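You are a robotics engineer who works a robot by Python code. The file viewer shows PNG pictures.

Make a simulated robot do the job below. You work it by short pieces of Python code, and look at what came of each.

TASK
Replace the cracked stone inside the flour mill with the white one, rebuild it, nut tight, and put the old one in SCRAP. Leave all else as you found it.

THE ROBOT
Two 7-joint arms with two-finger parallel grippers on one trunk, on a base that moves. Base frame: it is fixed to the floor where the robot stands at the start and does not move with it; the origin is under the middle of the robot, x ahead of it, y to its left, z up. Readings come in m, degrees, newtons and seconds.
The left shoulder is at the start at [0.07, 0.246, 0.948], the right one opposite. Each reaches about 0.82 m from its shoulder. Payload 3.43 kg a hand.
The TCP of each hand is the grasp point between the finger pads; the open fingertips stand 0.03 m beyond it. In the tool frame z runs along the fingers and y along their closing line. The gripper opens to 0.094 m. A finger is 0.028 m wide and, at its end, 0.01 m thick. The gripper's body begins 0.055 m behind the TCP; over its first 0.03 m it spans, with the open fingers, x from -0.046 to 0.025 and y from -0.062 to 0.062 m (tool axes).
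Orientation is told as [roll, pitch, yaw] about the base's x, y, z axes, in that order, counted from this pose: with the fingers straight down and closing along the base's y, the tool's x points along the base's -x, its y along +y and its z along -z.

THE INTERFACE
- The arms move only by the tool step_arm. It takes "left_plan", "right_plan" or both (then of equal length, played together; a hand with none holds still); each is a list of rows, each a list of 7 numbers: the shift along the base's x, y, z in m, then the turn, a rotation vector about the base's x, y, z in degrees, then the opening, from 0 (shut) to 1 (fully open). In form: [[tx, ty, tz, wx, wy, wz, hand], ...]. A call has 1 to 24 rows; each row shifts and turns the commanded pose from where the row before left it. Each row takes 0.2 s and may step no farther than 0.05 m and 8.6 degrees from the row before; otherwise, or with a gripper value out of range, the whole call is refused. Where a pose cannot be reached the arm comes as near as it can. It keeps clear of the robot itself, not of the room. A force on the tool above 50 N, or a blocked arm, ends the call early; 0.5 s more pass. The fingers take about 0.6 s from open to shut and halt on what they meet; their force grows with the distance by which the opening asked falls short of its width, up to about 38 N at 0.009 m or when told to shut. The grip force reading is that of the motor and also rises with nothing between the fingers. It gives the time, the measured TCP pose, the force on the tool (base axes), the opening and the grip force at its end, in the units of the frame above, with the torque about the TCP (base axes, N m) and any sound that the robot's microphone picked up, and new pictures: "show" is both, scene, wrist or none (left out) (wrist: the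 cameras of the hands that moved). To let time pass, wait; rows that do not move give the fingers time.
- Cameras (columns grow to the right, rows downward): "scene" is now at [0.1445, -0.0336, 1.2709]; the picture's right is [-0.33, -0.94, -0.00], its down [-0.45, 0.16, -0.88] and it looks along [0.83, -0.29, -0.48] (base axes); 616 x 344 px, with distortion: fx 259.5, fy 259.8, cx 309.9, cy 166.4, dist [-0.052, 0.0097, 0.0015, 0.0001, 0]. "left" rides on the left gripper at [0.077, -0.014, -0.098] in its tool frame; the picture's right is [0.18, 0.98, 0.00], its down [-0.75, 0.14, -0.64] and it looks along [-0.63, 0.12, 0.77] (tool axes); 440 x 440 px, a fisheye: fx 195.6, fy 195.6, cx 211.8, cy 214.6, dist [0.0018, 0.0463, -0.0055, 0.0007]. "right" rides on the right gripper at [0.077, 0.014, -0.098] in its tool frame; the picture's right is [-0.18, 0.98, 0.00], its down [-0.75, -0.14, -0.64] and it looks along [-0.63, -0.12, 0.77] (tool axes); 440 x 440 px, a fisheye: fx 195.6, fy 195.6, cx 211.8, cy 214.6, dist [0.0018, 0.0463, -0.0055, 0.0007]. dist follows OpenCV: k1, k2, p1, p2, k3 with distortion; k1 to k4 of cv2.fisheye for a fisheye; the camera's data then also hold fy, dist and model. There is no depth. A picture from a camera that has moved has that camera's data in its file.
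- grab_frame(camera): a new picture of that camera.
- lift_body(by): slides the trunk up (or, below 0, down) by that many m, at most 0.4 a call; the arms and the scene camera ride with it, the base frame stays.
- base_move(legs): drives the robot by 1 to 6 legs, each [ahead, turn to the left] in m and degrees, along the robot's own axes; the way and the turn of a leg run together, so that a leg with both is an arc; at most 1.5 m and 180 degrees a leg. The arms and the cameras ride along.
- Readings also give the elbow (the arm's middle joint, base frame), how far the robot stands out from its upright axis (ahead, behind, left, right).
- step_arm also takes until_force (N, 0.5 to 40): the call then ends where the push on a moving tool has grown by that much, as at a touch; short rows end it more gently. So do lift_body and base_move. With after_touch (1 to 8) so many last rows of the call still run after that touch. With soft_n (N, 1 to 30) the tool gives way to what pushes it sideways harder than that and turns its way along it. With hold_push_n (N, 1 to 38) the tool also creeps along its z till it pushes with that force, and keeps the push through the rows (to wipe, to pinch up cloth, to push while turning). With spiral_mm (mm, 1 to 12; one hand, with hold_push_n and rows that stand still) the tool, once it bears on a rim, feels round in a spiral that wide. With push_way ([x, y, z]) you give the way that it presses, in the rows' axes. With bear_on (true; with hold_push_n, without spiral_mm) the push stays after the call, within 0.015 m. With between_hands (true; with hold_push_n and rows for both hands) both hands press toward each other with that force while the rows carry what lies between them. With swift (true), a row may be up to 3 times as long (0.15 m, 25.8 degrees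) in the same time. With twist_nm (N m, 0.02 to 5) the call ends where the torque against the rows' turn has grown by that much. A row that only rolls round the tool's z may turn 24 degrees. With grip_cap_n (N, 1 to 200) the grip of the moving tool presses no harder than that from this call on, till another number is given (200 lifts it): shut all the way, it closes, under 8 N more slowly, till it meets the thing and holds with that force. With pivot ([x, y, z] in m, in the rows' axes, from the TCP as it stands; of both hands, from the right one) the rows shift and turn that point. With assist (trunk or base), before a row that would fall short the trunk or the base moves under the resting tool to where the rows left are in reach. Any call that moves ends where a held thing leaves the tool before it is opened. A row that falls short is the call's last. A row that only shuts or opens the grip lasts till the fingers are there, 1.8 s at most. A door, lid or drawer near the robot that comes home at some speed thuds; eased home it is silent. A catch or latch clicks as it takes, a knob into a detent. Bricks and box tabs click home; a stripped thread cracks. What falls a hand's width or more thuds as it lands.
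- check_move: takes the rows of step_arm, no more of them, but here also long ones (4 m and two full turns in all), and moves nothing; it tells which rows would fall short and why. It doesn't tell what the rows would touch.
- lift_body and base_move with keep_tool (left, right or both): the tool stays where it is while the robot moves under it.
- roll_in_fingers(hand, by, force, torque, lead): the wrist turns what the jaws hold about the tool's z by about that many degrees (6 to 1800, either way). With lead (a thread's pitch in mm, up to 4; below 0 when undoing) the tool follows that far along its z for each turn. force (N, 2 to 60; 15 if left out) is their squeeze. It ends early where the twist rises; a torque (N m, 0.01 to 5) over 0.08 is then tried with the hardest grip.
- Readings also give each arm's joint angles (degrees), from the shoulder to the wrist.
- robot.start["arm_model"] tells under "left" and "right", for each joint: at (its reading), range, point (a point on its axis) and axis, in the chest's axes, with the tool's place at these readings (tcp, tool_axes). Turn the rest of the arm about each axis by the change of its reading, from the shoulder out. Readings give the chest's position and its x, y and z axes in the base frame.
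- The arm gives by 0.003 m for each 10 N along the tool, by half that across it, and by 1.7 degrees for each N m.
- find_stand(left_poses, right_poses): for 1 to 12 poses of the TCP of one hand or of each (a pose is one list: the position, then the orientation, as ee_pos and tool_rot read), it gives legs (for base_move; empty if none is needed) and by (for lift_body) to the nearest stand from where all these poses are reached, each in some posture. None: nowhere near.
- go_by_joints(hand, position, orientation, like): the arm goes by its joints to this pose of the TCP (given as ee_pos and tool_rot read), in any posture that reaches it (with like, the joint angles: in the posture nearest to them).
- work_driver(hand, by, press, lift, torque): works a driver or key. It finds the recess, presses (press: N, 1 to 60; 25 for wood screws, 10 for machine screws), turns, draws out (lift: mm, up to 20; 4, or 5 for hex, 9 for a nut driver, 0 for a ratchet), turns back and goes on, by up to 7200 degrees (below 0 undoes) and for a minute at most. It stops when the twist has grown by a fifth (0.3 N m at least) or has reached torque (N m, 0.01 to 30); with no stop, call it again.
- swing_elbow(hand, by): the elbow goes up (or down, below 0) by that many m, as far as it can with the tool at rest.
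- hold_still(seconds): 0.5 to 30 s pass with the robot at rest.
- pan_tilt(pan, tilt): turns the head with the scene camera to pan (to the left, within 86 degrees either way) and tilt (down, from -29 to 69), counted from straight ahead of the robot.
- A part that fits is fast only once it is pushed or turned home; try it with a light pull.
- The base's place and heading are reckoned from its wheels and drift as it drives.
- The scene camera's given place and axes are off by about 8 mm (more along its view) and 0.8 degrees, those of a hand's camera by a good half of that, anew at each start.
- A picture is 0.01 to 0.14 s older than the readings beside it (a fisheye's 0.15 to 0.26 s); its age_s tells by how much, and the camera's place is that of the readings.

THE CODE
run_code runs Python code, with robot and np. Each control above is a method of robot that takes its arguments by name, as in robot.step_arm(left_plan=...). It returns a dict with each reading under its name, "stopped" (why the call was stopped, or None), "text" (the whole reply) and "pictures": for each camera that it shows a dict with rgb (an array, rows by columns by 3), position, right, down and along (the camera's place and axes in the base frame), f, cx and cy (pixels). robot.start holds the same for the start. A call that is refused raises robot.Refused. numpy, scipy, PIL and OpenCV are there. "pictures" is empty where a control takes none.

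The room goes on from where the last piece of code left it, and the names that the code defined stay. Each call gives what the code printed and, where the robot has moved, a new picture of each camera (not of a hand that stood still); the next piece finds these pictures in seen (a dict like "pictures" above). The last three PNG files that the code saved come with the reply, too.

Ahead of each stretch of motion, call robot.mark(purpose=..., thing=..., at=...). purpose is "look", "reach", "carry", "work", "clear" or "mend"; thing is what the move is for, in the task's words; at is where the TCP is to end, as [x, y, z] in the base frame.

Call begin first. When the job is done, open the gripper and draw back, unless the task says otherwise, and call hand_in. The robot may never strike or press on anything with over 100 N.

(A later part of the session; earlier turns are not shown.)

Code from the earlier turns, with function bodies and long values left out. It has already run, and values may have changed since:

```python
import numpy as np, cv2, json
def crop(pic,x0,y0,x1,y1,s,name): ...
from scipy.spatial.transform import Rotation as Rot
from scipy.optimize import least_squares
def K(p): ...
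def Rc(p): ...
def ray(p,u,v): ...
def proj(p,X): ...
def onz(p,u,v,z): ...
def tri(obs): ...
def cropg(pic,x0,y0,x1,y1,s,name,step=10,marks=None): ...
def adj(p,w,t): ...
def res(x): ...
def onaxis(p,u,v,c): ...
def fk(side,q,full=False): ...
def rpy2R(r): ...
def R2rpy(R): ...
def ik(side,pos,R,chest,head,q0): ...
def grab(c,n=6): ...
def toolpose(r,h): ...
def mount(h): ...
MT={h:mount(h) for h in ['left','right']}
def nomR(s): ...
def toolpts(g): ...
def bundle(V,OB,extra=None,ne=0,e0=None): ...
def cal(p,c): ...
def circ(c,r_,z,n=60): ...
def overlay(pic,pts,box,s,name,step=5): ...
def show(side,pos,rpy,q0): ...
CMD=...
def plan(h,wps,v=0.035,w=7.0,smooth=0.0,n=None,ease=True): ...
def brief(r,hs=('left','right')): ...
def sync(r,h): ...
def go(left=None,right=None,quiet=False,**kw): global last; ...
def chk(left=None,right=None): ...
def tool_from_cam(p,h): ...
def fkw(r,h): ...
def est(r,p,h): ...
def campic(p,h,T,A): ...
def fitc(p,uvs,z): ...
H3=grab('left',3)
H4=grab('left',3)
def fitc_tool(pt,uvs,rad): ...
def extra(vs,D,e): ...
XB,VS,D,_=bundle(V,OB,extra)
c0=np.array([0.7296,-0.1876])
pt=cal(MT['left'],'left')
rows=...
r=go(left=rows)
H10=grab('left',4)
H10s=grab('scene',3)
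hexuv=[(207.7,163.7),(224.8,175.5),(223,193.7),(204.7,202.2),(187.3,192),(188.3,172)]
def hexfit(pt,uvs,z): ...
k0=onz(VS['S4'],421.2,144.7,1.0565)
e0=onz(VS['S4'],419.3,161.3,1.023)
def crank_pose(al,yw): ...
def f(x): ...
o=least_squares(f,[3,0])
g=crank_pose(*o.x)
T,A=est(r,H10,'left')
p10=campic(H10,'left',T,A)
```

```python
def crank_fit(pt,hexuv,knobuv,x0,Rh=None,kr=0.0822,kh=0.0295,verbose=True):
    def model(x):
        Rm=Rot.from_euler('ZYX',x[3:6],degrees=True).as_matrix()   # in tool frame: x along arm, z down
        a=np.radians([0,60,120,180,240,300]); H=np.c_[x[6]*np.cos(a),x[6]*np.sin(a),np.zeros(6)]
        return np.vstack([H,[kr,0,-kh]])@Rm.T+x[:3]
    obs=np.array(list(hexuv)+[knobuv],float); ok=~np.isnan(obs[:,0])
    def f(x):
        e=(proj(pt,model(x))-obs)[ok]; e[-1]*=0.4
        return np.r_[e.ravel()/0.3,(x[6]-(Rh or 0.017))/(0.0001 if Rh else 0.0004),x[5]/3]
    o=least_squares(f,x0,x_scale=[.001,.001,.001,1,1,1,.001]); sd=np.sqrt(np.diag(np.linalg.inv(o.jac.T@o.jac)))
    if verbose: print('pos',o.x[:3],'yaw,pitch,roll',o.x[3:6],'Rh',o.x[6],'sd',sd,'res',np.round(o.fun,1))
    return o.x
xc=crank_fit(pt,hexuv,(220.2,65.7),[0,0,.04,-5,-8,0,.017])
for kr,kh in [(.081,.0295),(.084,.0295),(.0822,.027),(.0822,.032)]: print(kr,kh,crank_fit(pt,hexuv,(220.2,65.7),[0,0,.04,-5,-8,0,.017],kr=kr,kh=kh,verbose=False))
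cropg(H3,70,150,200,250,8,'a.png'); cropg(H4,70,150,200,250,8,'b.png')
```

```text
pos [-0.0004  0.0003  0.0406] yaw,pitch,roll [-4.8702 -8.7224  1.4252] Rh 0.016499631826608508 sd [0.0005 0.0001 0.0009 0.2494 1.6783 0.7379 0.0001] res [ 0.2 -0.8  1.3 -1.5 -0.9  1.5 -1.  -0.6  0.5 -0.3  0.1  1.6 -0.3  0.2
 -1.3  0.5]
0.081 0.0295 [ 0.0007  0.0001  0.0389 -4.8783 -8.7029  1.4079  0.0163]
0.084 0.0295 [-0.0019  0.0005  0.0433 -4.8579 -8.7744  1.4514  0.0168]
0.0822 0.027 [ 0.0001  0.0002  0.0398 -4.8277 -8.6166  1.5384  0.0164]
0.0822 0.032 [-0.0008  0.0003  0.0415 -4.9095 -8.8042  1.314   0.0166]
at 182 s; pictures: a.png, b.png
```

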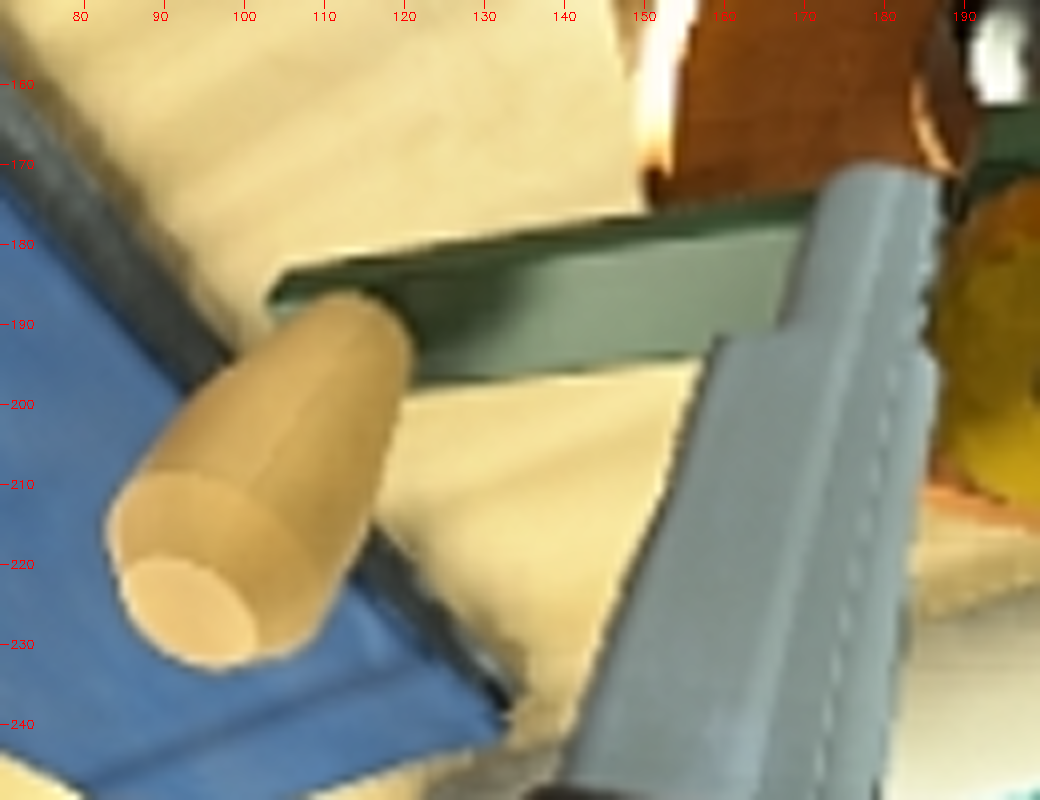

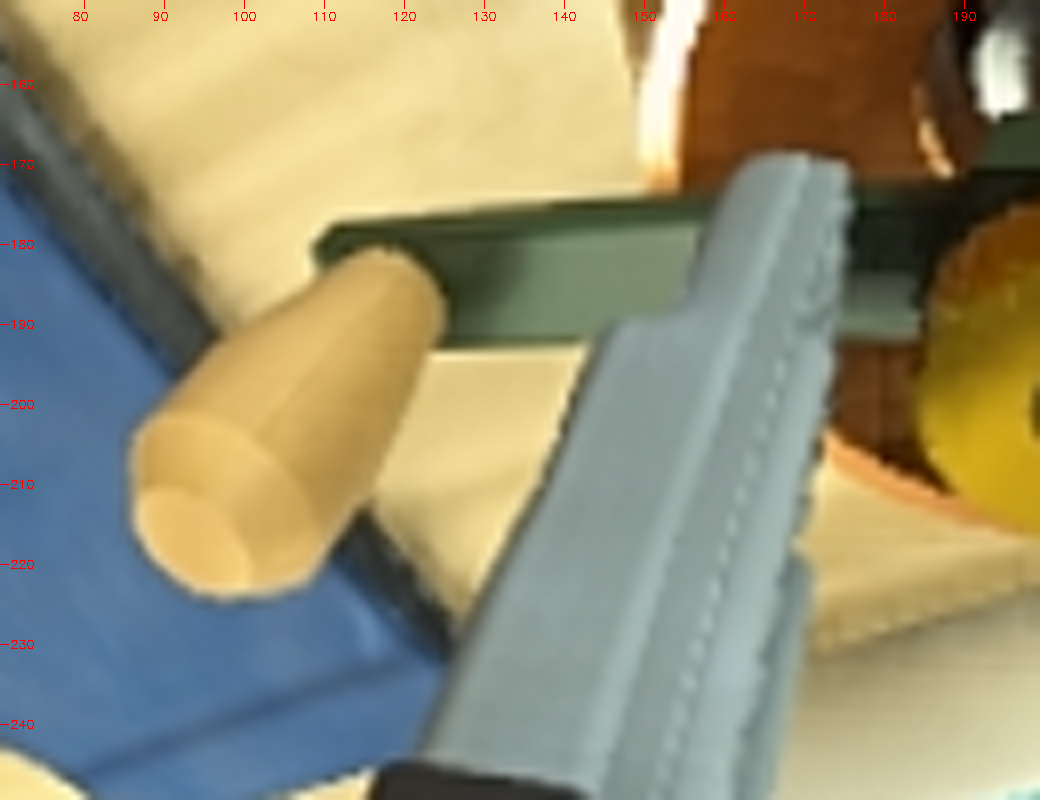

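```python
T,A=est(r,H10,'left'); Tc=(T+CMD['left'][0])/2
off=CMD['left'][0]-T   # commanded minus read
hubW=CMD['left'][0]+A@np.array([0.0002,0.0002,0.0395])
Rcr=A@Rot.from_euler('ZYX',[-4.9,-9,0],degrees=True).as_matrix()
print(hubW,R2rpy(Rcr),Rcr[:,0])
tgt=hubW-Rcr[:,2]*0.0185
rows=plan('left',[(tgt,Rcr,0.45)],v=0.012,w=4); print(len(rows))
r=go(left=rows)
H11=grab('left',3)
cropg(H11,160,150,260,240,10,'a.png',step=5)
```

```text
[ 0.7294 -0.1878  1.0265] [-0.0189 -8.9145 78.0517] [-0.2045 -0.9665 -0.155 ]
5
t 183.7 stopped: None
  left [0.7276, -0.1909, 1.0443] [-0.1, -8.8, 78.0] F [-0.1, -0.1, 0.1] T [-0.01, 0.0, -0.03] gap 0.0434 gf 0.0 q [140.2, -10.0, 29.8, 76.3, 4.5, -84.1, 160.1]
    cmd [ 0.7288 -0.1906  1.0448] [-0.  -8.9 78.1] diff mm [-1.2 -0.3 -0.5]
  | left joints allow a turn about the tool's z of: [360.0, -10.0]
at 184 s; pictures: scene, left, a.png
```

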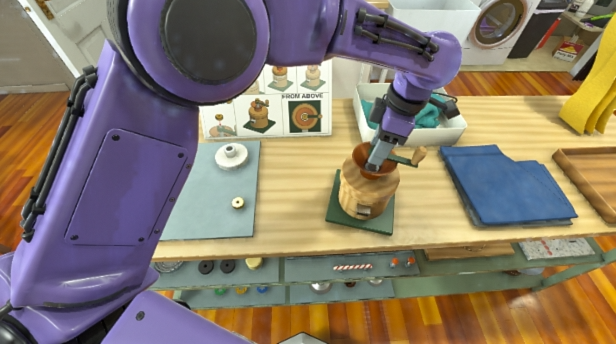

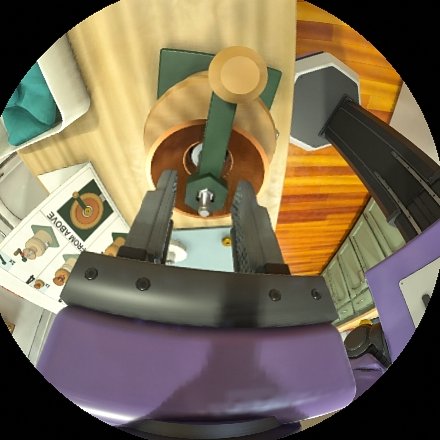

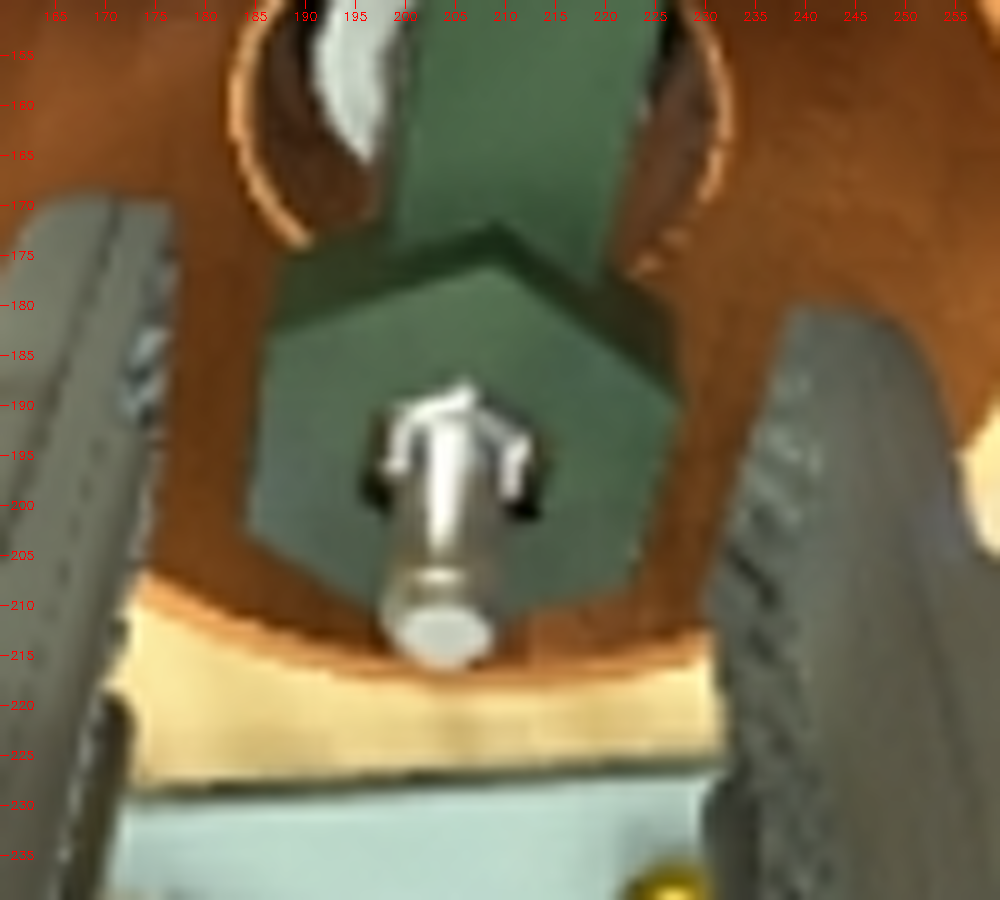

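```python
xc=crank_fit(pt,[(208.7,176),(227.2,190.3),(222.7,208.7),(np.nan,np.nan),(183.8,202.3),(186.7,182.5)],(241,74.5),[0,0,.02,0,0,0,.017])
r=go(left=[[0,0,0,0,0,0,0.0]])
H12=grab('left',3)
Tq,Rq=CMD['left'][0].copy(),CMD['left'][1].copy()
piv=Tq+Rq@np.array([0,0,0.026]); Rl=rpy2R([0,0,78.1]); Tl=piv+[0,0,0.002]-Rl@np.array([0,0,0.026])
CR_SEAT=(Tl-[0,0,0.002],Rl); print('level pose',Tl)
robot.mark(purpose="carry",thing="crank",at=[0.665,0.285,0.865])
r=go(left=plan('left',[(Tl,Rl,0),(Tl+[0,0,0.034],None,0)],v=0.007,w=3.5,ease=False),until_force=8)
H13=grab('left',4); H13s=grab('scene',3)
cropg(H13,160,150,260,240,10,'a.png',step=5); cropg(H13,190,30,290,130,8,'b.png',step=5)
```

```text
pos [-0.0008 -0.0001  0.0234] yaw,pitch,roll [ 1.305  -0.2798 -0.615 ] Rh 0.016751679586345034 sd [0.0006 0.0001 0.0008 0.2469 1.1951 0.536  0.0001] res [ 2.9 -0.1  1.1 -0.7 -2.3 -0.3 -0.6 -0.2 -0.7  1.3 -0.9 -0.2 -0.6 -0.2]
t 184.2 stopped: None
  left [0.7277, -0.1904, 1.0443] [-0.1, -8.8, 78.1] F [0.3, 0.2, 0.9] T [0.0, -0.03, 0.01] gap 0.0289 gf 37.9 q [140.1, -10.0, 29.7, 76.3, 4.5, -84.1, 160.1]
    cmd [ 0.7288 -0.1906  1.0448] [-0.  -8.9 78.1] diff mm [-1.1  0.2 -0.5]
  | left_mean force: [0.28, 0.53, 0.18]
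  | right_mean force: [0.01, -0.52, 0.19]
  | left joints allow a turn about the tool's z of: [360.0, -10.0]
level pose [ 0.7296 -0.1867  1.0471]
t 186.8 stopped: None
  left [0.7294, -0.1874, 1.0821] [-0.2, -0.2, 78.0] F [0.5, 0.1, -1.5] T [0.04, -0.02, -0.02] gap 0.0289 gf 37.8 q [144.4, -3.6, 31.5, 79.3, 6.7, -81.4, 156.0]
    cmd [ 0.7296 -0.1867  1.0811] [ 0.   0.  78.1] diff mm [-0.2 -0.7  1. ]
  | left joints allow a turn about the tool's z of: [360.0, -30.0]
at 187 s; pictures: scene, left, a.png, b.png
```

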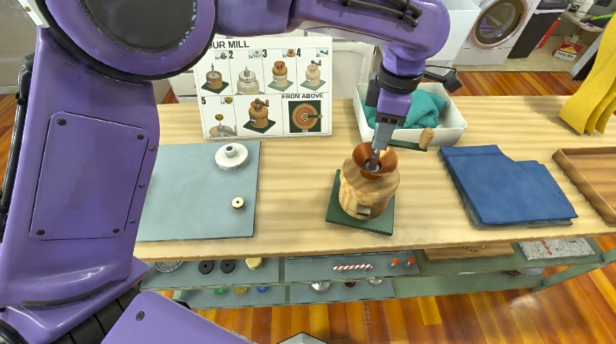

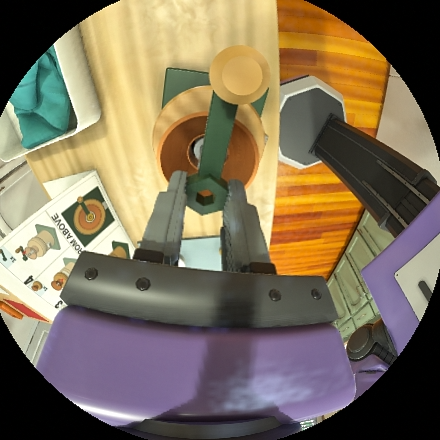

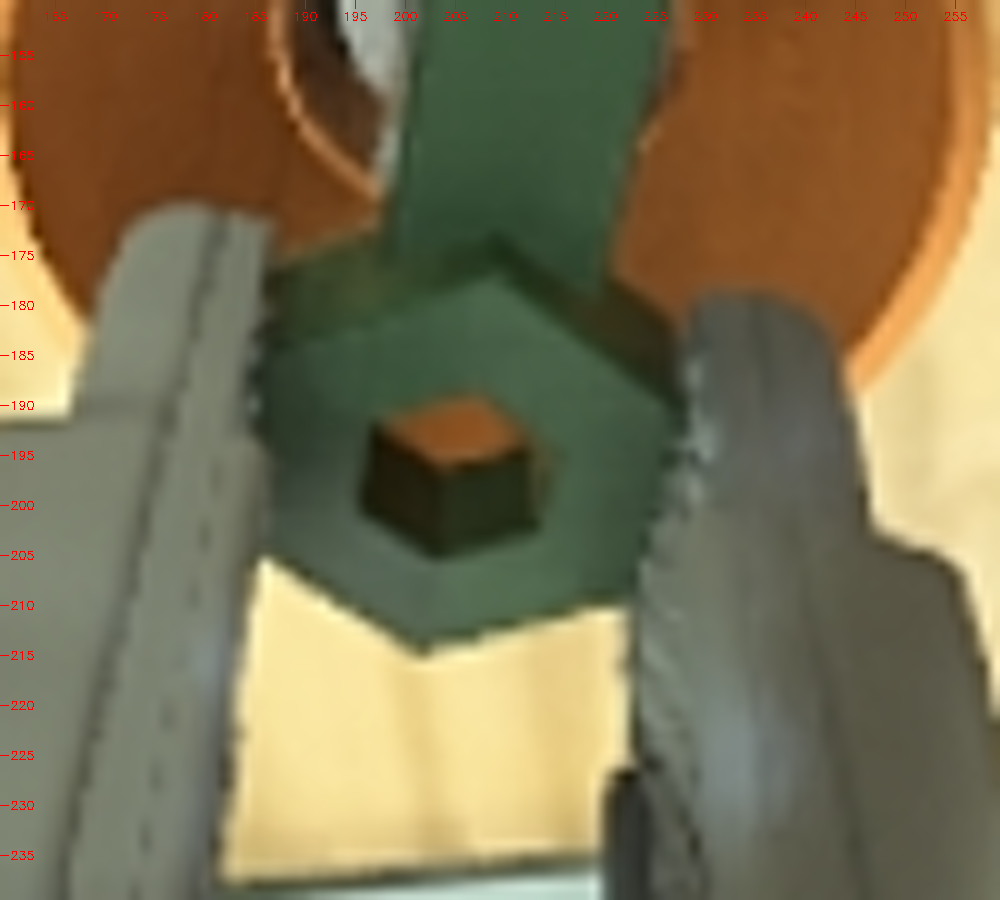

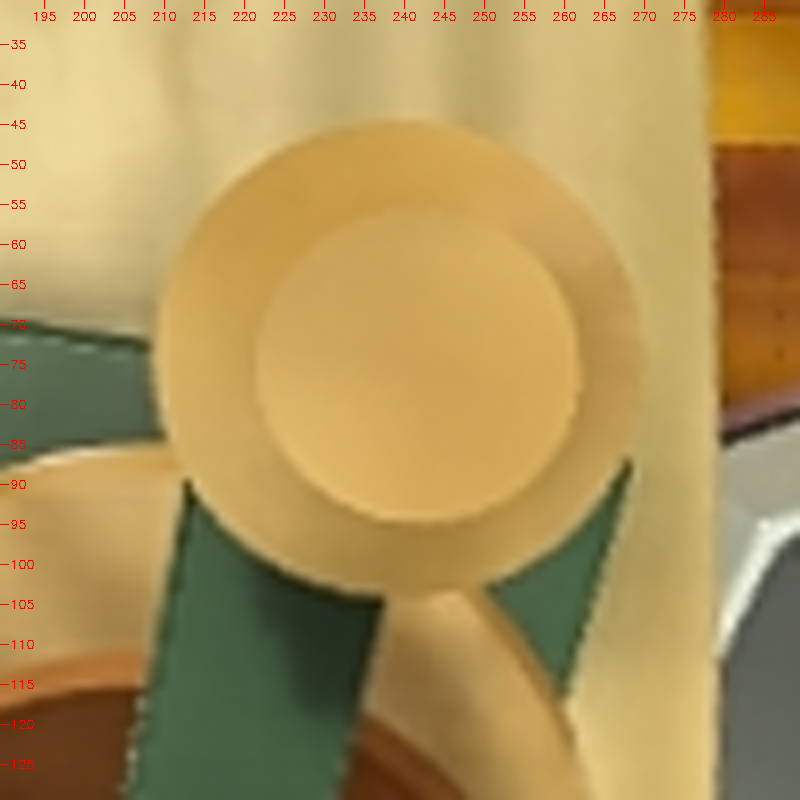

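```python
xc13=crank_fit(pt,[(208.7,177),(227.2,191),(222.7,209.7),(201.7,215),(np.nan,np.nan),(186.7,183.7)],(241.7,75),[0,0,.02,0,0,0,.017])
rowsL=plan('left',[([0.7296,-0.1867,1.105],None,0),([0.70,0.10,1.09],None,0),([0.67,0.285,0.96],None,0),([0.67,0.285,0.885],None,0)],v=0.036,smooth=0.8)
hdR=50; dR=np.array([np.cos(np.radians(hdR)),np.sin(np.radians(hdR))])
rowsR=plan('right',[(np.r_[c0-0.125*dR,1.03],[0,-88,hdR],1.0)],w=7)
print(len(rowsL),len(rowsR))
N=max(len(rowsL),len(rowsR))
rowsL=plan('left',[([0.7296,-0.1867,1.105],None,0),([0.70,0.10,1.09],None,0),([0.67,0.285,0.96],None,0),([0.67,0.285,0.885],None,0)],v=0.036,smooth=0.8,n=N)
rowsR=plan('right',[(np.r_[c0-0.125*dR,1.03],[0,-88,hdR],1.0)],w=7,n=N)
chk(left=rowsL,right=rowsR)
def wholeplan(h,wps,**k):
    return plan(h,wps,**k)
chk(right=plan('right',[(np.r_[c0-0.125*dR,1.03],[0,-88,hdR],1.0),(np.r_[c0-0.09*dR,0.967],None,None),(np.r_[c0-0.017*dR,0.967],None,None),(np.r_[c0-0.017*dR,1.11],None,None),([0.68,-0.37,1.11],None,None)],n=24))
```

```text
pos [-0.0011  0.0001  0.0226] yaw,pitch,roll [ 1.0821 -0.6066  0.1264] Rh 0.016703363839385543 sd [0.0005 0.0001 0.0008 0.2361 1.047  0.6316 0.0001] res [ 3.  -0.1  1.3 -0.4 -1.8 -1.  -1.5  0.2 -0.6  1.4 -1.1 -0.2 -0.7  0. ]
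19 17
left hand would fall short: row 11, 12, 13, 14, 15, 16 (row 11: joint 1, 7 at its end (1 is at the shoulder); short by 0.029 m and 0.0 degrees; another posture of the arm reaches the last pose; with assist the robot looks for a place from which the rows are in reach)
every row is in reach
at 187 s; pictures: scene
```

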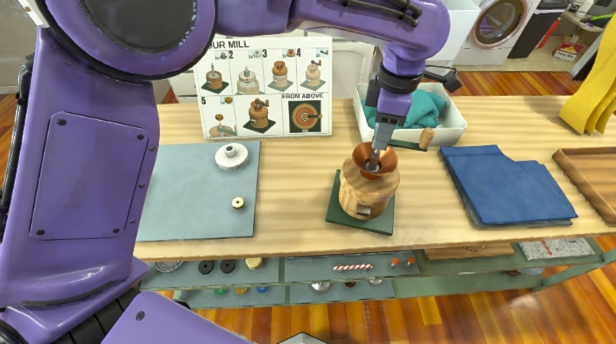

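```python
def mkL(n=None): return plan('left',[([0.7296,-0.1867,1.10],None,0),([0.72,0.05,1.07],[0,0,55],0),([0.70,0.275,0.94],[0,0,45],0),([0.70,0.275,0.885],None,0)],v=0.036,smooth=0.8,n=n)
N=max(len(mkL()),17); rowsL=mkL(N)
rowsR=plan('right',[(np.r_[c0-0.125*dR,1.03],[0,-88,hdR],1.0)],w=7,n=N)
t=robot.check_move(left_plan=rowsL,right_plan=rowsR)['text']; print(t)
if t.startswith('every'):
    robot.mark(purpose="carry",thing="crank",at=[0.70,0.275,0.87])
    r=go(left=rowsL,right=rowsR)
    K1=grab('right',5); H14=grab('left',3); K1s=grab('scene',3)
    c1=c0
    M=np.vstack([circ(c1,.0488,1.002),circ(c1,.025,.953),circ(c1,.025,.979),circ(c1,.068,.952,90),circ(c1,.068,.924,90),circ(c1,.064,.832,90),circ(c1,.004,1.0375,10)])
    overlay(cal(K1,'right'),M,(120,60,300,260),5,'a.png',step=10)
```

```text
every row is in reach
t 190.9 stopped: None
  left [0.6998, 0.2739, 0.8856] [-0.2, -0.1, 44.9] F [0.4, -0.9, -0.7] T [0.02, -0.06, -0.04] gap 0.0289 gf 38.0 q [147.1, 123.2, 35.5, 122.9, -68.6, -128.4, 122.3]
    cmd [0.7   0.275 0.885] [ 0.  0. 45.] diff mm [-0.2 -1.1  0.6]
  right [0.6499, -0.2819, 1.0307] [4.2, -87.9, 45.8] F [-0.5, 0.1, -0.3] T [0.0, 0.03, -0.01] gap 0.0942 gf 0.1 q [58.6, 66.1, 105.2, 118.5, -0.7, -22.1, -96.8]
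    cmd [ 0.6493 -0.2834  1.03  ] [ -0. -88.  50.] diff mm [0.6 1.5 0.7]
  | left joints allow a turn about the tool's z of: [310.0, -50.0]
  | right joints allow a turn about the tool's z of: [320.0, -120.0]
at 191 s; pictures: scene, right, left, a.png
```

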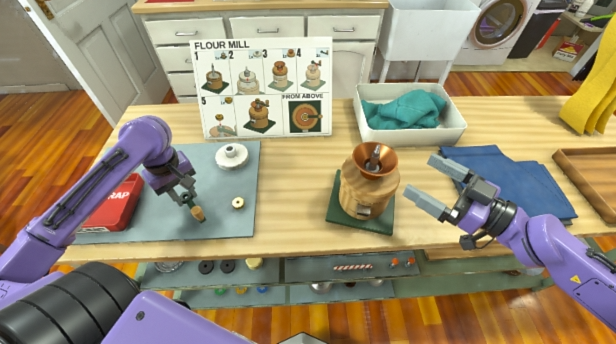

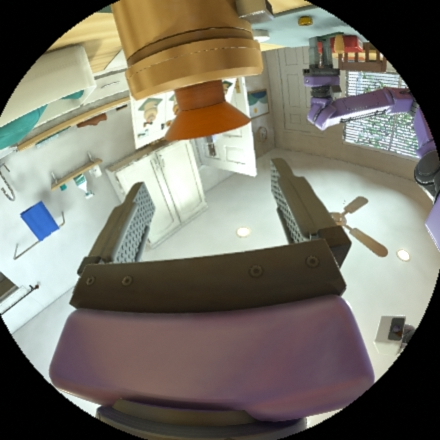

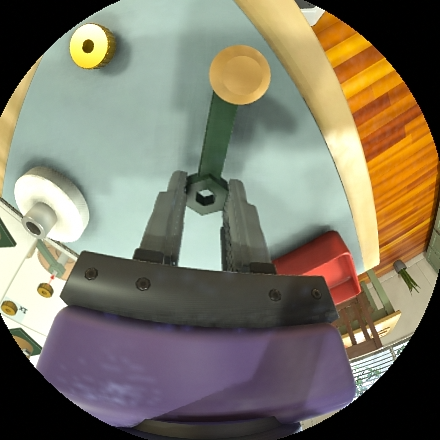

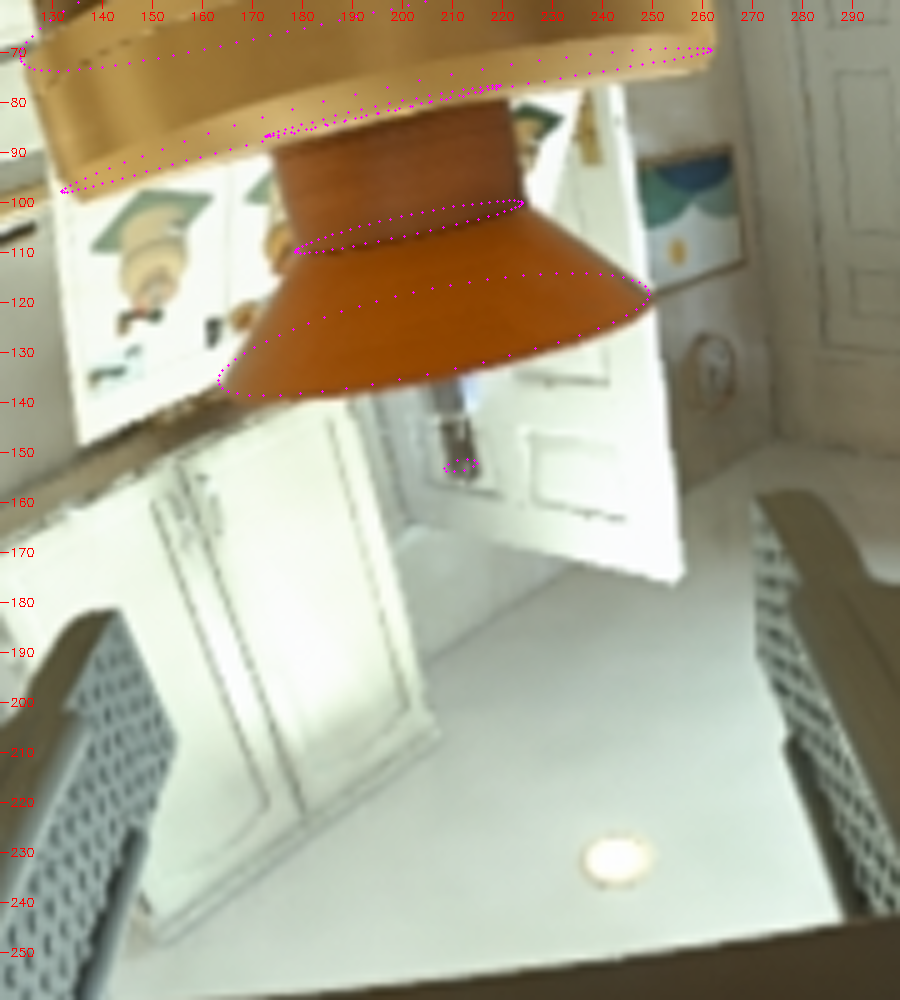

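```python
r=go(left=[[0,0,-0.004,0,0,0,0]]*7,until_force=3)
H15=grab('left',3)
pk=cal(K1,'right')
cropg(K1,115,55,200,150,11,'a.png',step=5); cropg(K1,195,50,280,165,9,'b.png',step=5)
```

```text
STOPPED stopped in row 7 (left hand): the force on the tool changed by as much as was asked; the commanded pose now lies on the row's line, as far along as the tool got
t 193.1 stopped: stopped in row 7 (left hand): the force on the tool changed by as much as was asked; the commanded pose now lies on the row's line, as far along as the tool got
  left [0.6995, 0.2744, 0.862] [-0.2, -0.2, 44.9] F [-0.4, -0.1, -1.3] T [0.04, -0.05, 0.01] gap 0.0289 gf 38.0 q [148.6, 126.0, 32.1, 121.6, -73.8, -126.4, 119.3]
    cmd [0.6995 0.2744 0.862 ] [-0.2 -0.2 44.9] diff mm [0. 0. 0.]
  | left joints allow a turn about the tool's z of: [300.0, -50.0]
  | stopped in row 7 (left hand): the force on the tool changed by as much as was asked; the commanded pose now lies on the row's line, as far along as the tool got
at 193 s; pictures: scene, left, a.png, b.png
```

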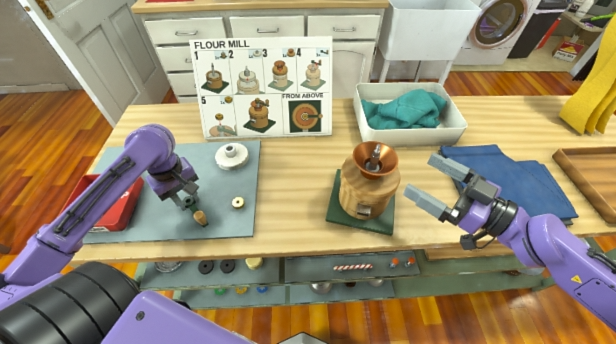

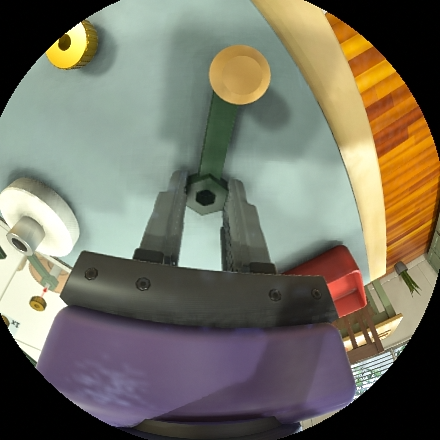

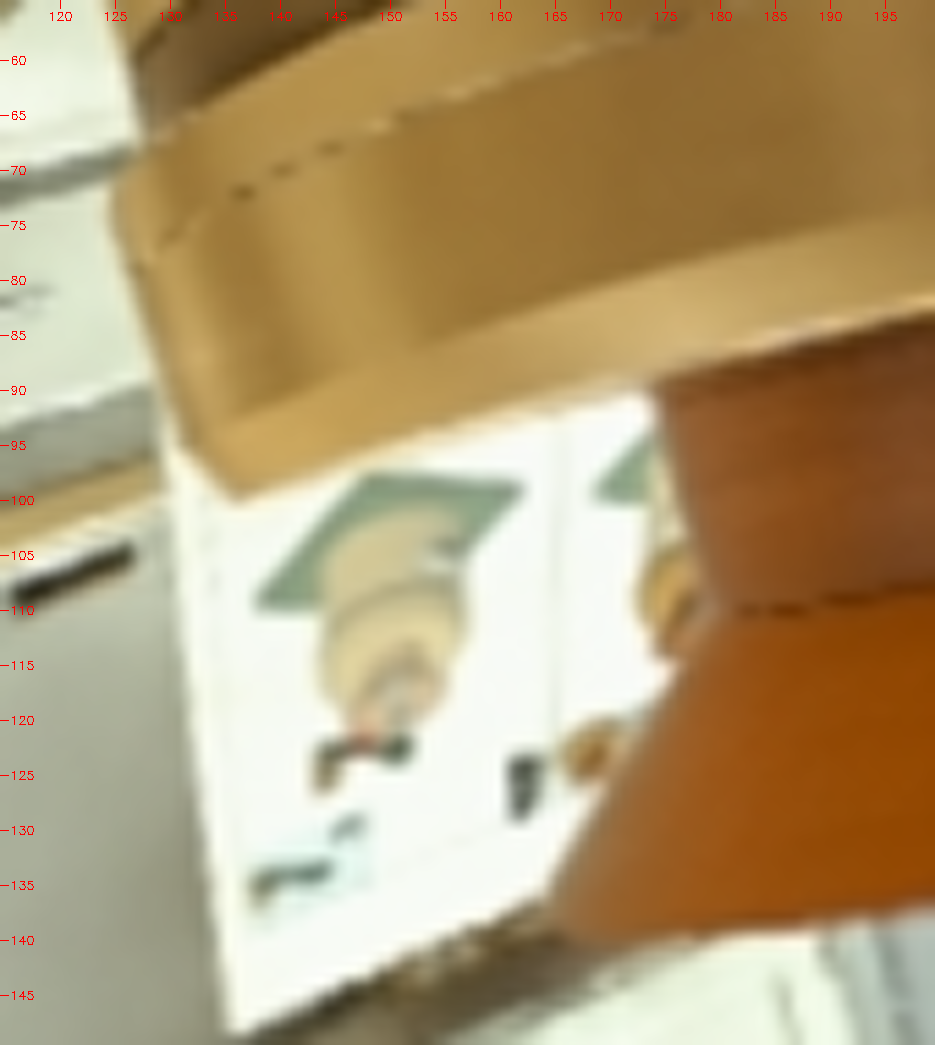

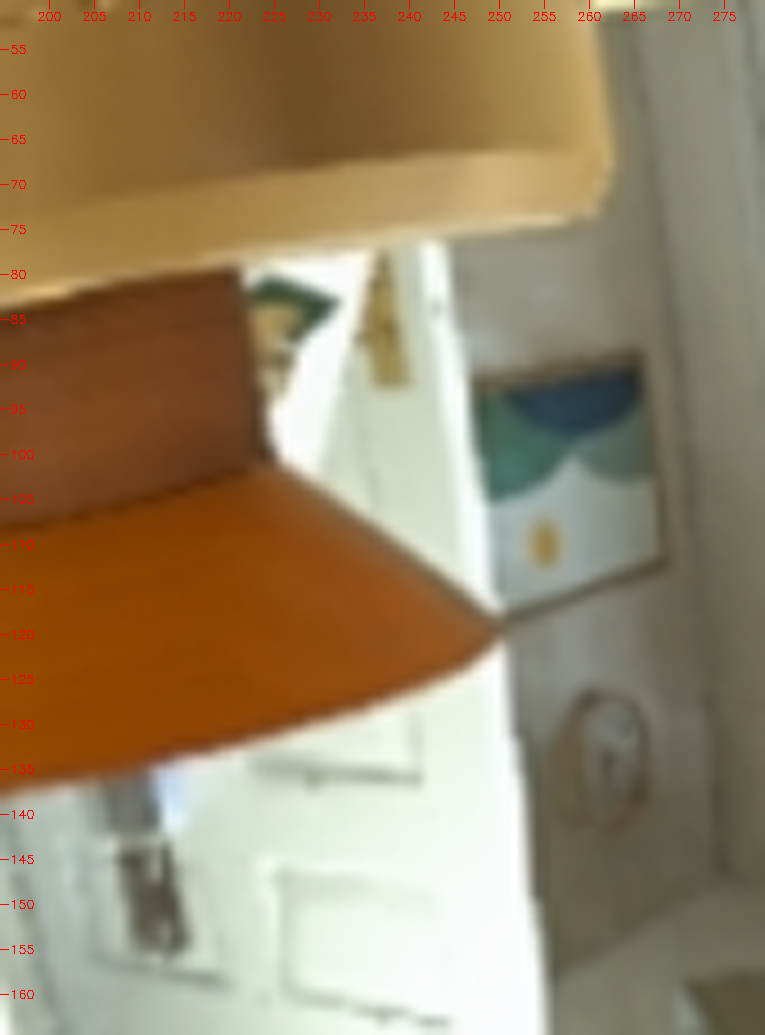

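```python
CR_PUT=(np.array([0.6998,0.2745,0.862]),rpy2R([0,0,45])); qCR=list(r['left_joint angles'])
robot.mark(purpose="clear",thing="crank",at=[0.70,0.275,0.95])
r=go(left=[[0,0,0,0,0,0,0.5]])
H16=grab('left',4)
cropg(H16,160,150,260,240,10,'a.png',step=5); cropg(H16,190,30,290,130,8,'b.png',step=5)
for n,uv in dict(covtopL=(136,100),covtopR=(260,73),chamfL=(131,94.5),chamfR=(262.7,67),neckbotL=(174.3,89.3),neckbotR=(221.3,79.3),necktopL=(179,110.5),necktopR=(224.5,100.7),rimL=(164,137.5),rimR=(250.7,119),covbotL=(124.8,72),stud=(212.3,155),hexseat=(210.3,142.7)).items():
    print(n,np.round(onaxis(pk,*uv,c0),4))
print(pk['position'])
```

```text
t 193.7 stopped: None
  left [0.7009, 0.2738, 0.8629] [-0.2, -0.2, 44.9] F [-0.6, 0.1, -0.2] T [0.02, 0.0, -0.03] gap 0.047 gf 0.1 q [148.6, 125.9, 31.8, 121.7, -73.9, -126.2, 119.4]
    cmd [0.6995 0.2744 0.862 ] [-0.2 -0.2 44.9] diff mm [ 1.4 -0.6  0.9]
  | left_mean force: [-0.07, -0.02, -0.57]
  | right_mean force: [-0.05, 0.09, -0.18]
  | left joints allow a turn about the tool's z of: [300.0, -50.0]
covtopL [ 0.9554 -0.0647]
covtopR [0.9552 0.0659]
chamfL [ 0.9485 -0.0678]
chamfR [0.9496 0.0693]
neckbotL [ 0.956 -0.024]
neckbotR [0.9561 0.0262]
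necktopL [ 0.9798 -0.0248]
necktopR [0.9797 0.0253]
rimL [ 1.0038 -0.0484]
rimR [1.0031 0.0502]
covbotL [ 0.9248 -0.0671]
stud [1.0406 0.0001]
hexseat [1.025  0.0008]
[ 0.5725 -0.3454  0.9598]
at 194 s; pictures: scene, left, a.png, b.png
```

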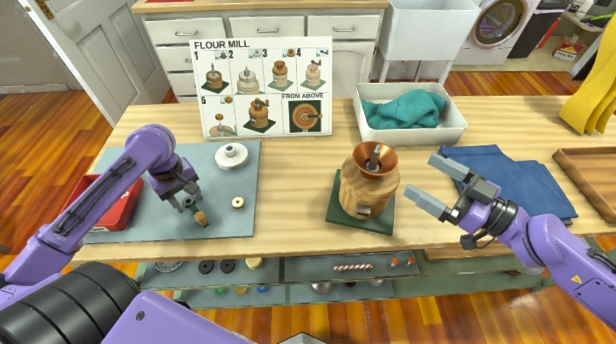

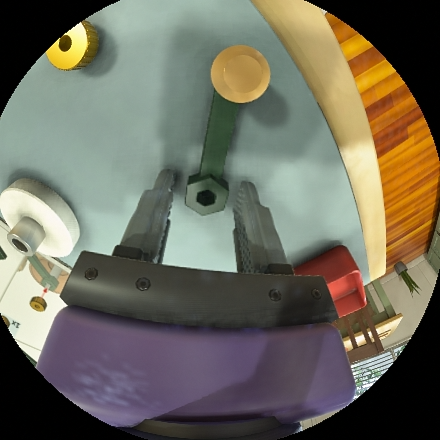

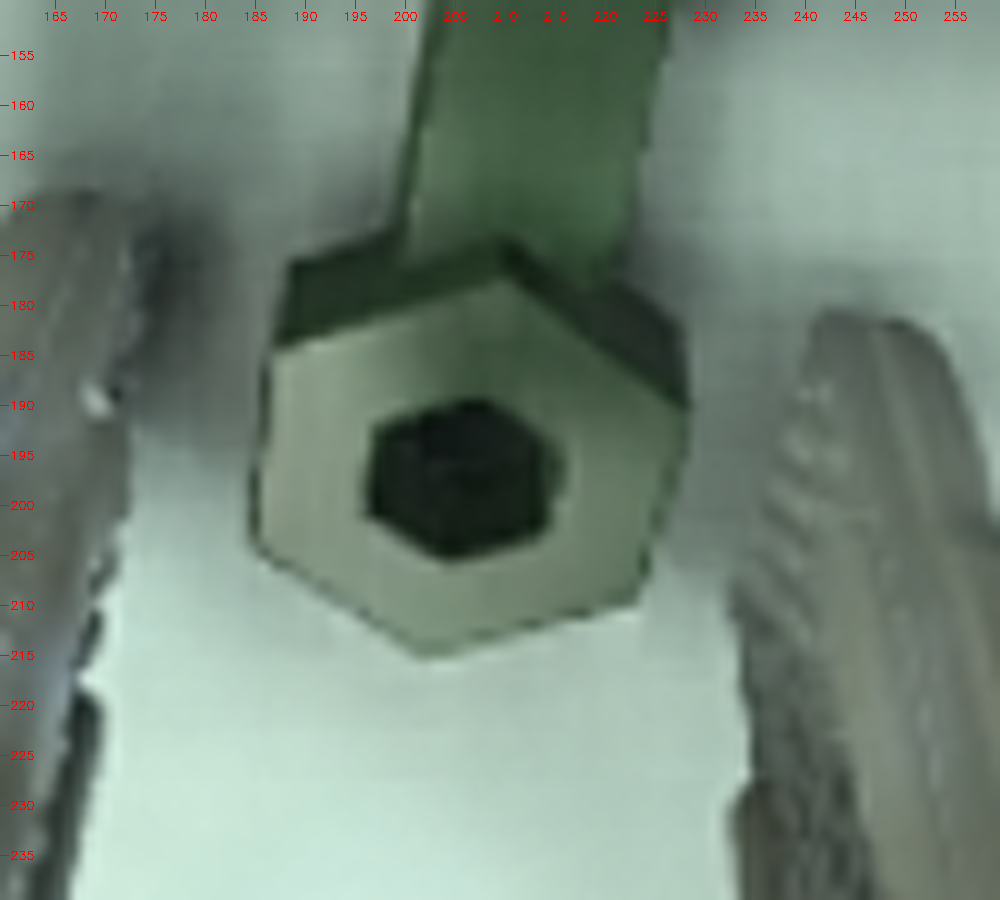

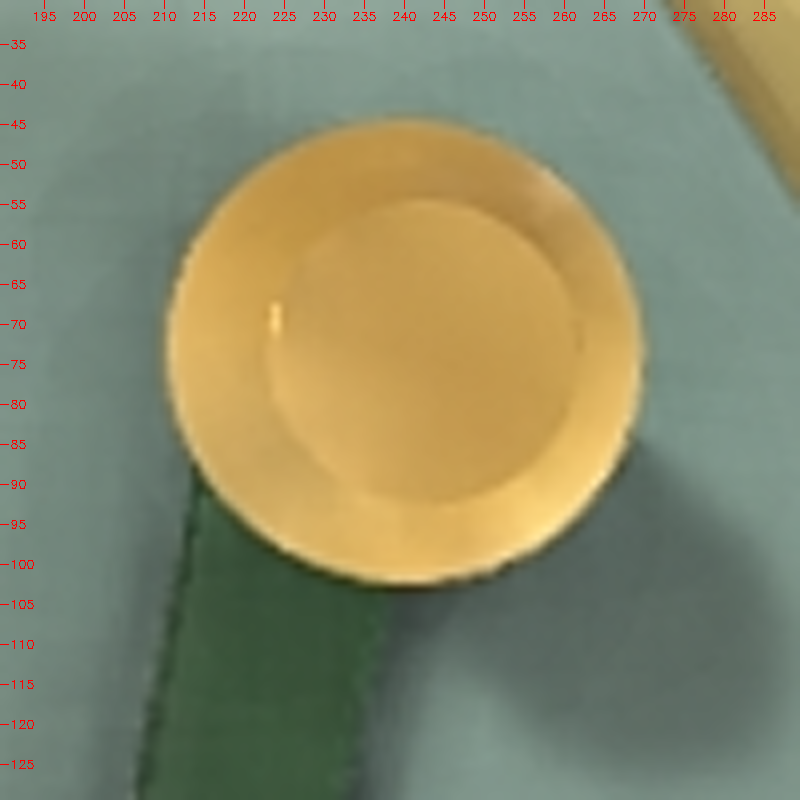

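```python
ptR=cal(MT['right'],'right')
for n,a,b in [('blk-in',(91,240),(100,257)),('blk-out',(70,236),(83,257)),('blk+in',(310,265),(319,229)),('blk+out',(328,265.5),(340,225.5)),('body-',(81,250.5),(86,264)),('body+',(322,275.5),(324.5,238.5))]:
    print(n,tri([(pt,*a),(ptR,*b)]))
RH=rpy2R([0,-90,hdR]); nR=np.array([-dR[1],dR[0]])
cR=c0+0.0007*nR*0
rows=plan('right',[(np.r_[cR-0.095*dR,0.978],RH,1.0),(np.r_[cR-0.03*dR,0.9745],None,None)],v=0.022,smooth=0.7)
print(len(rows)); chk(right=rows)
robot.mark(purpose="reach",thing="cover with hopper",at=[float(x) for x in np.r_[cR-0.018*dR,0.971]])
r=go(right=rows)
K2=grab('right',4); K2s=grab('scene',4)
M=np.vstack([circ(c0,.049,1.0035),circ(c0,.025,.980),circ(c0,.065,.9555,90),circ(c0,.0685,.949,90),circ(c0,.0685,.925,90),circ(c0,.064,.832,90)])
overlay(cal(K2,'right'),M,(60,60,360,290),3,'a.png',step=20)
cropg(K2s,330,130,440,230,9,'b.png',step=5)
```

```text
blk-in (array([ 0.0133, -0.0514, -0.0424]), [array([-0.2,  0.6]), array([ 0.1, -0.5])])
blk-out (array([ 0.0163, -0.0602, -0.0446]), [array([-0.1,  0.1]), array([ 0. , -0.1])])
blk+in (array([ 0.0114,  0.0531, -0.0404]), [array([ 0.1, -0.2]), array([-0. ,  0.3])])
blk+out (array([ 0.0151,  0.0612, -0.0435]), [array([-0.1,  0.2]), array([ 0. , -0.3])])
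body- (array([ 0.0224, -0.0473, -0.0545]), [array([ 0.2, -0.6]), array([-0.1,  0.5])])
body+ (array([ 0.0217,  0.0476, -0.0541]), [array([-0. ,  0.1]), array([ 0. , -0.1])])
8
every row is in reach
t 195.7 stopped: None
  right [0.7107, -0.21, 0.9735] [59.3, -89.6, -9.2] F [0.1, -0.4, -0.2] T [-0.02, 0.01, 0.05] gap 0.0942 gf 0.0 q [53.3, 45.2, 104.9, 104.4, -2.7, -16.6, -106.7]
code16:54: UserWarning: Gimbal lock detected. Setting third angle to zero since it is not possible to uniquely determine all angles.
  if not quiet: brief(r,tuple(pl))
    cmd [ 0.7103 -0.2106  0.9745] [ 50. -90.   0.] diff mm [ 0.4  0.6 -1. ]
  | right joints allow a turn about the tool's z of: [330.0, -120.0]
at 196 s; pictures: scene, right, a.png, b.png
```

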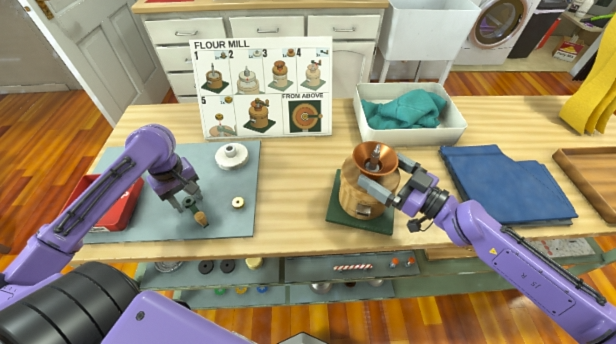

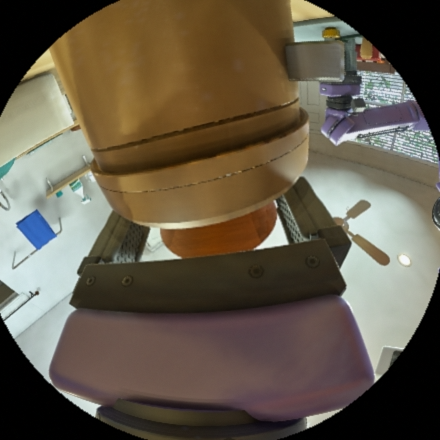

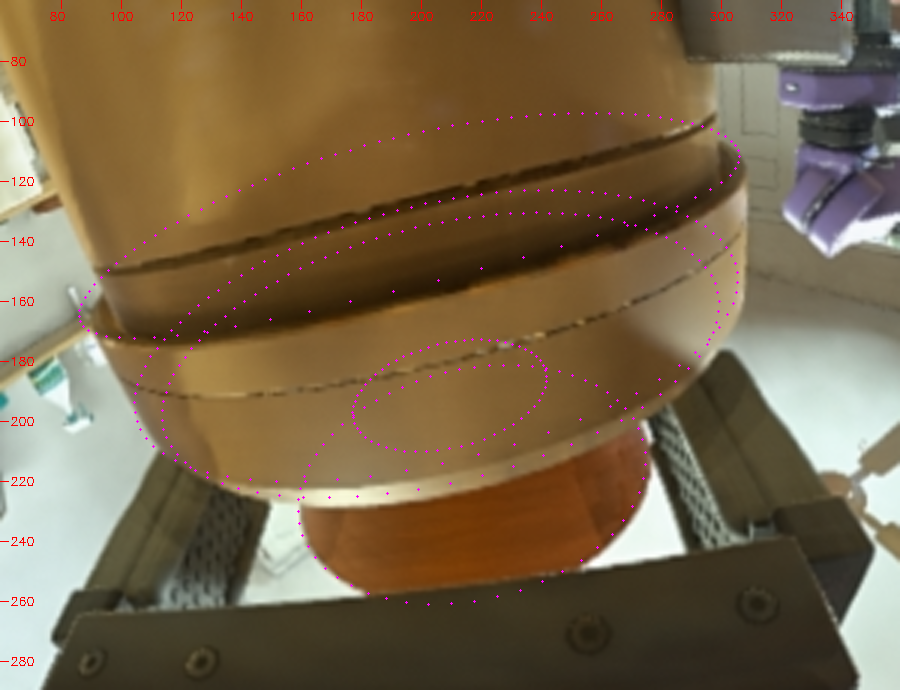

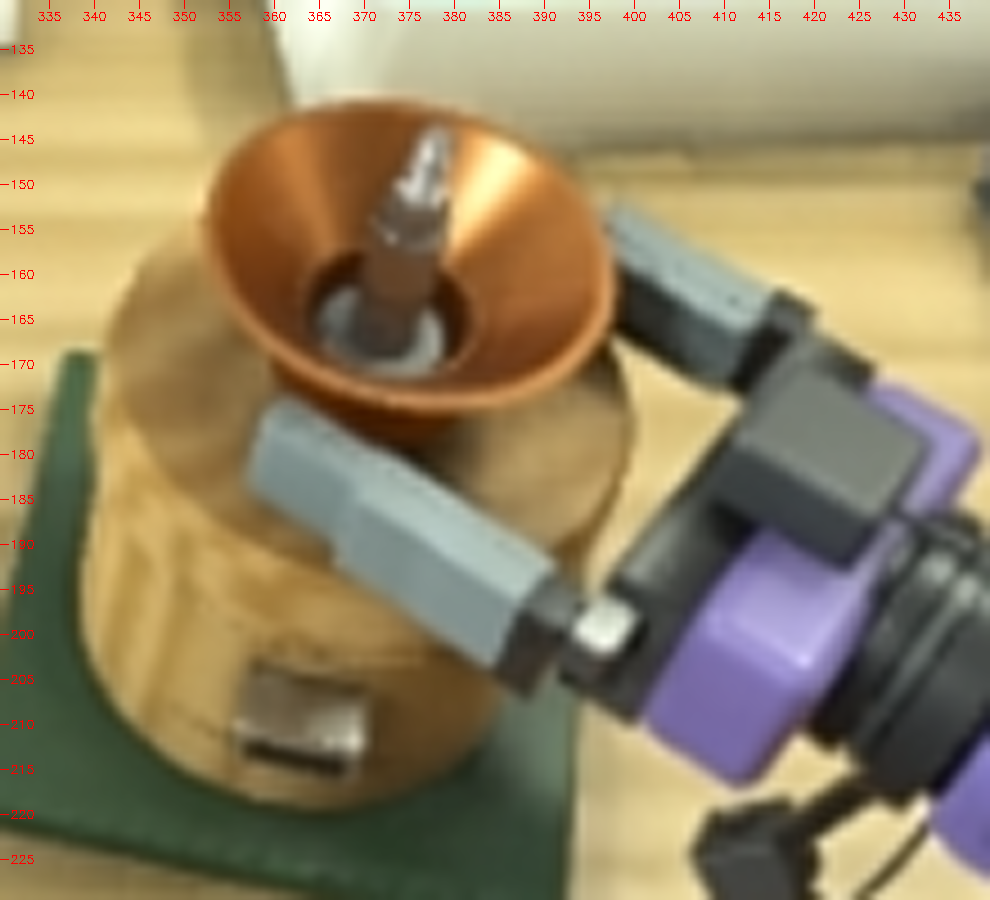

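```python
import warnings; warnings.filterwarnings('ignore')
rows=plan('right',[(np.r_[cR-0.0185*dR,0.9735],None,0.85)],n=2,ease=False)+[[0,0,-0.0015,0,0,0,0.85]]*5
r=go(right=rows,until_force=2.5)
K3=grab('right',4); T,A=est(r,K3,'right'); print(T,A.T)
overlay(cal(K3,'right'),M,(60,60,360,290),3,'a.png',step=20)
```

```text
STOPPED stopped in row 7 (right hand): the force on the tool changed by as much as was asked; the commanded pose now lies on the row's line, as far along as the tool got
t 197.6 stopped: stopped in row 7 (right hand): the force on the tool changed by as much as was asked; the commanded pose now lies on the row's line, as far along as the tool got
  right [0.7194, -0.1998, 0.97] [38.1, -89.7, 11.9] F [1.0, 0.5, 1.2] T [-0.05, -0.05, 0.03] gap 0.0798 gf 0.3 q [53.3, 42.9, 104.6, 102.6, -3.3, -15.9, -107.2]
    cmd [ 0.7194 -0.1998  0.97  ] [ 38.1 -89.7  11.9] diff mm [0. 0. 0.]
  | right joints allow a turn about the tool's z of: [330.0, -120.0]
  | stopped in row 7 (right hand): the force on the tool changed by as much as was asked; the commanded pose now lies on the row's line, as far along as the tool got
[ 0.7188 -0.2002  0.97  ] [[-0.0047 -0.0012 -1.    ]
 [-0.7659  0.6429  0.0029]
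 [ 0.6429  0.7659 -0.0039]]
at 198 s; pictures: scene, right, a.png
```

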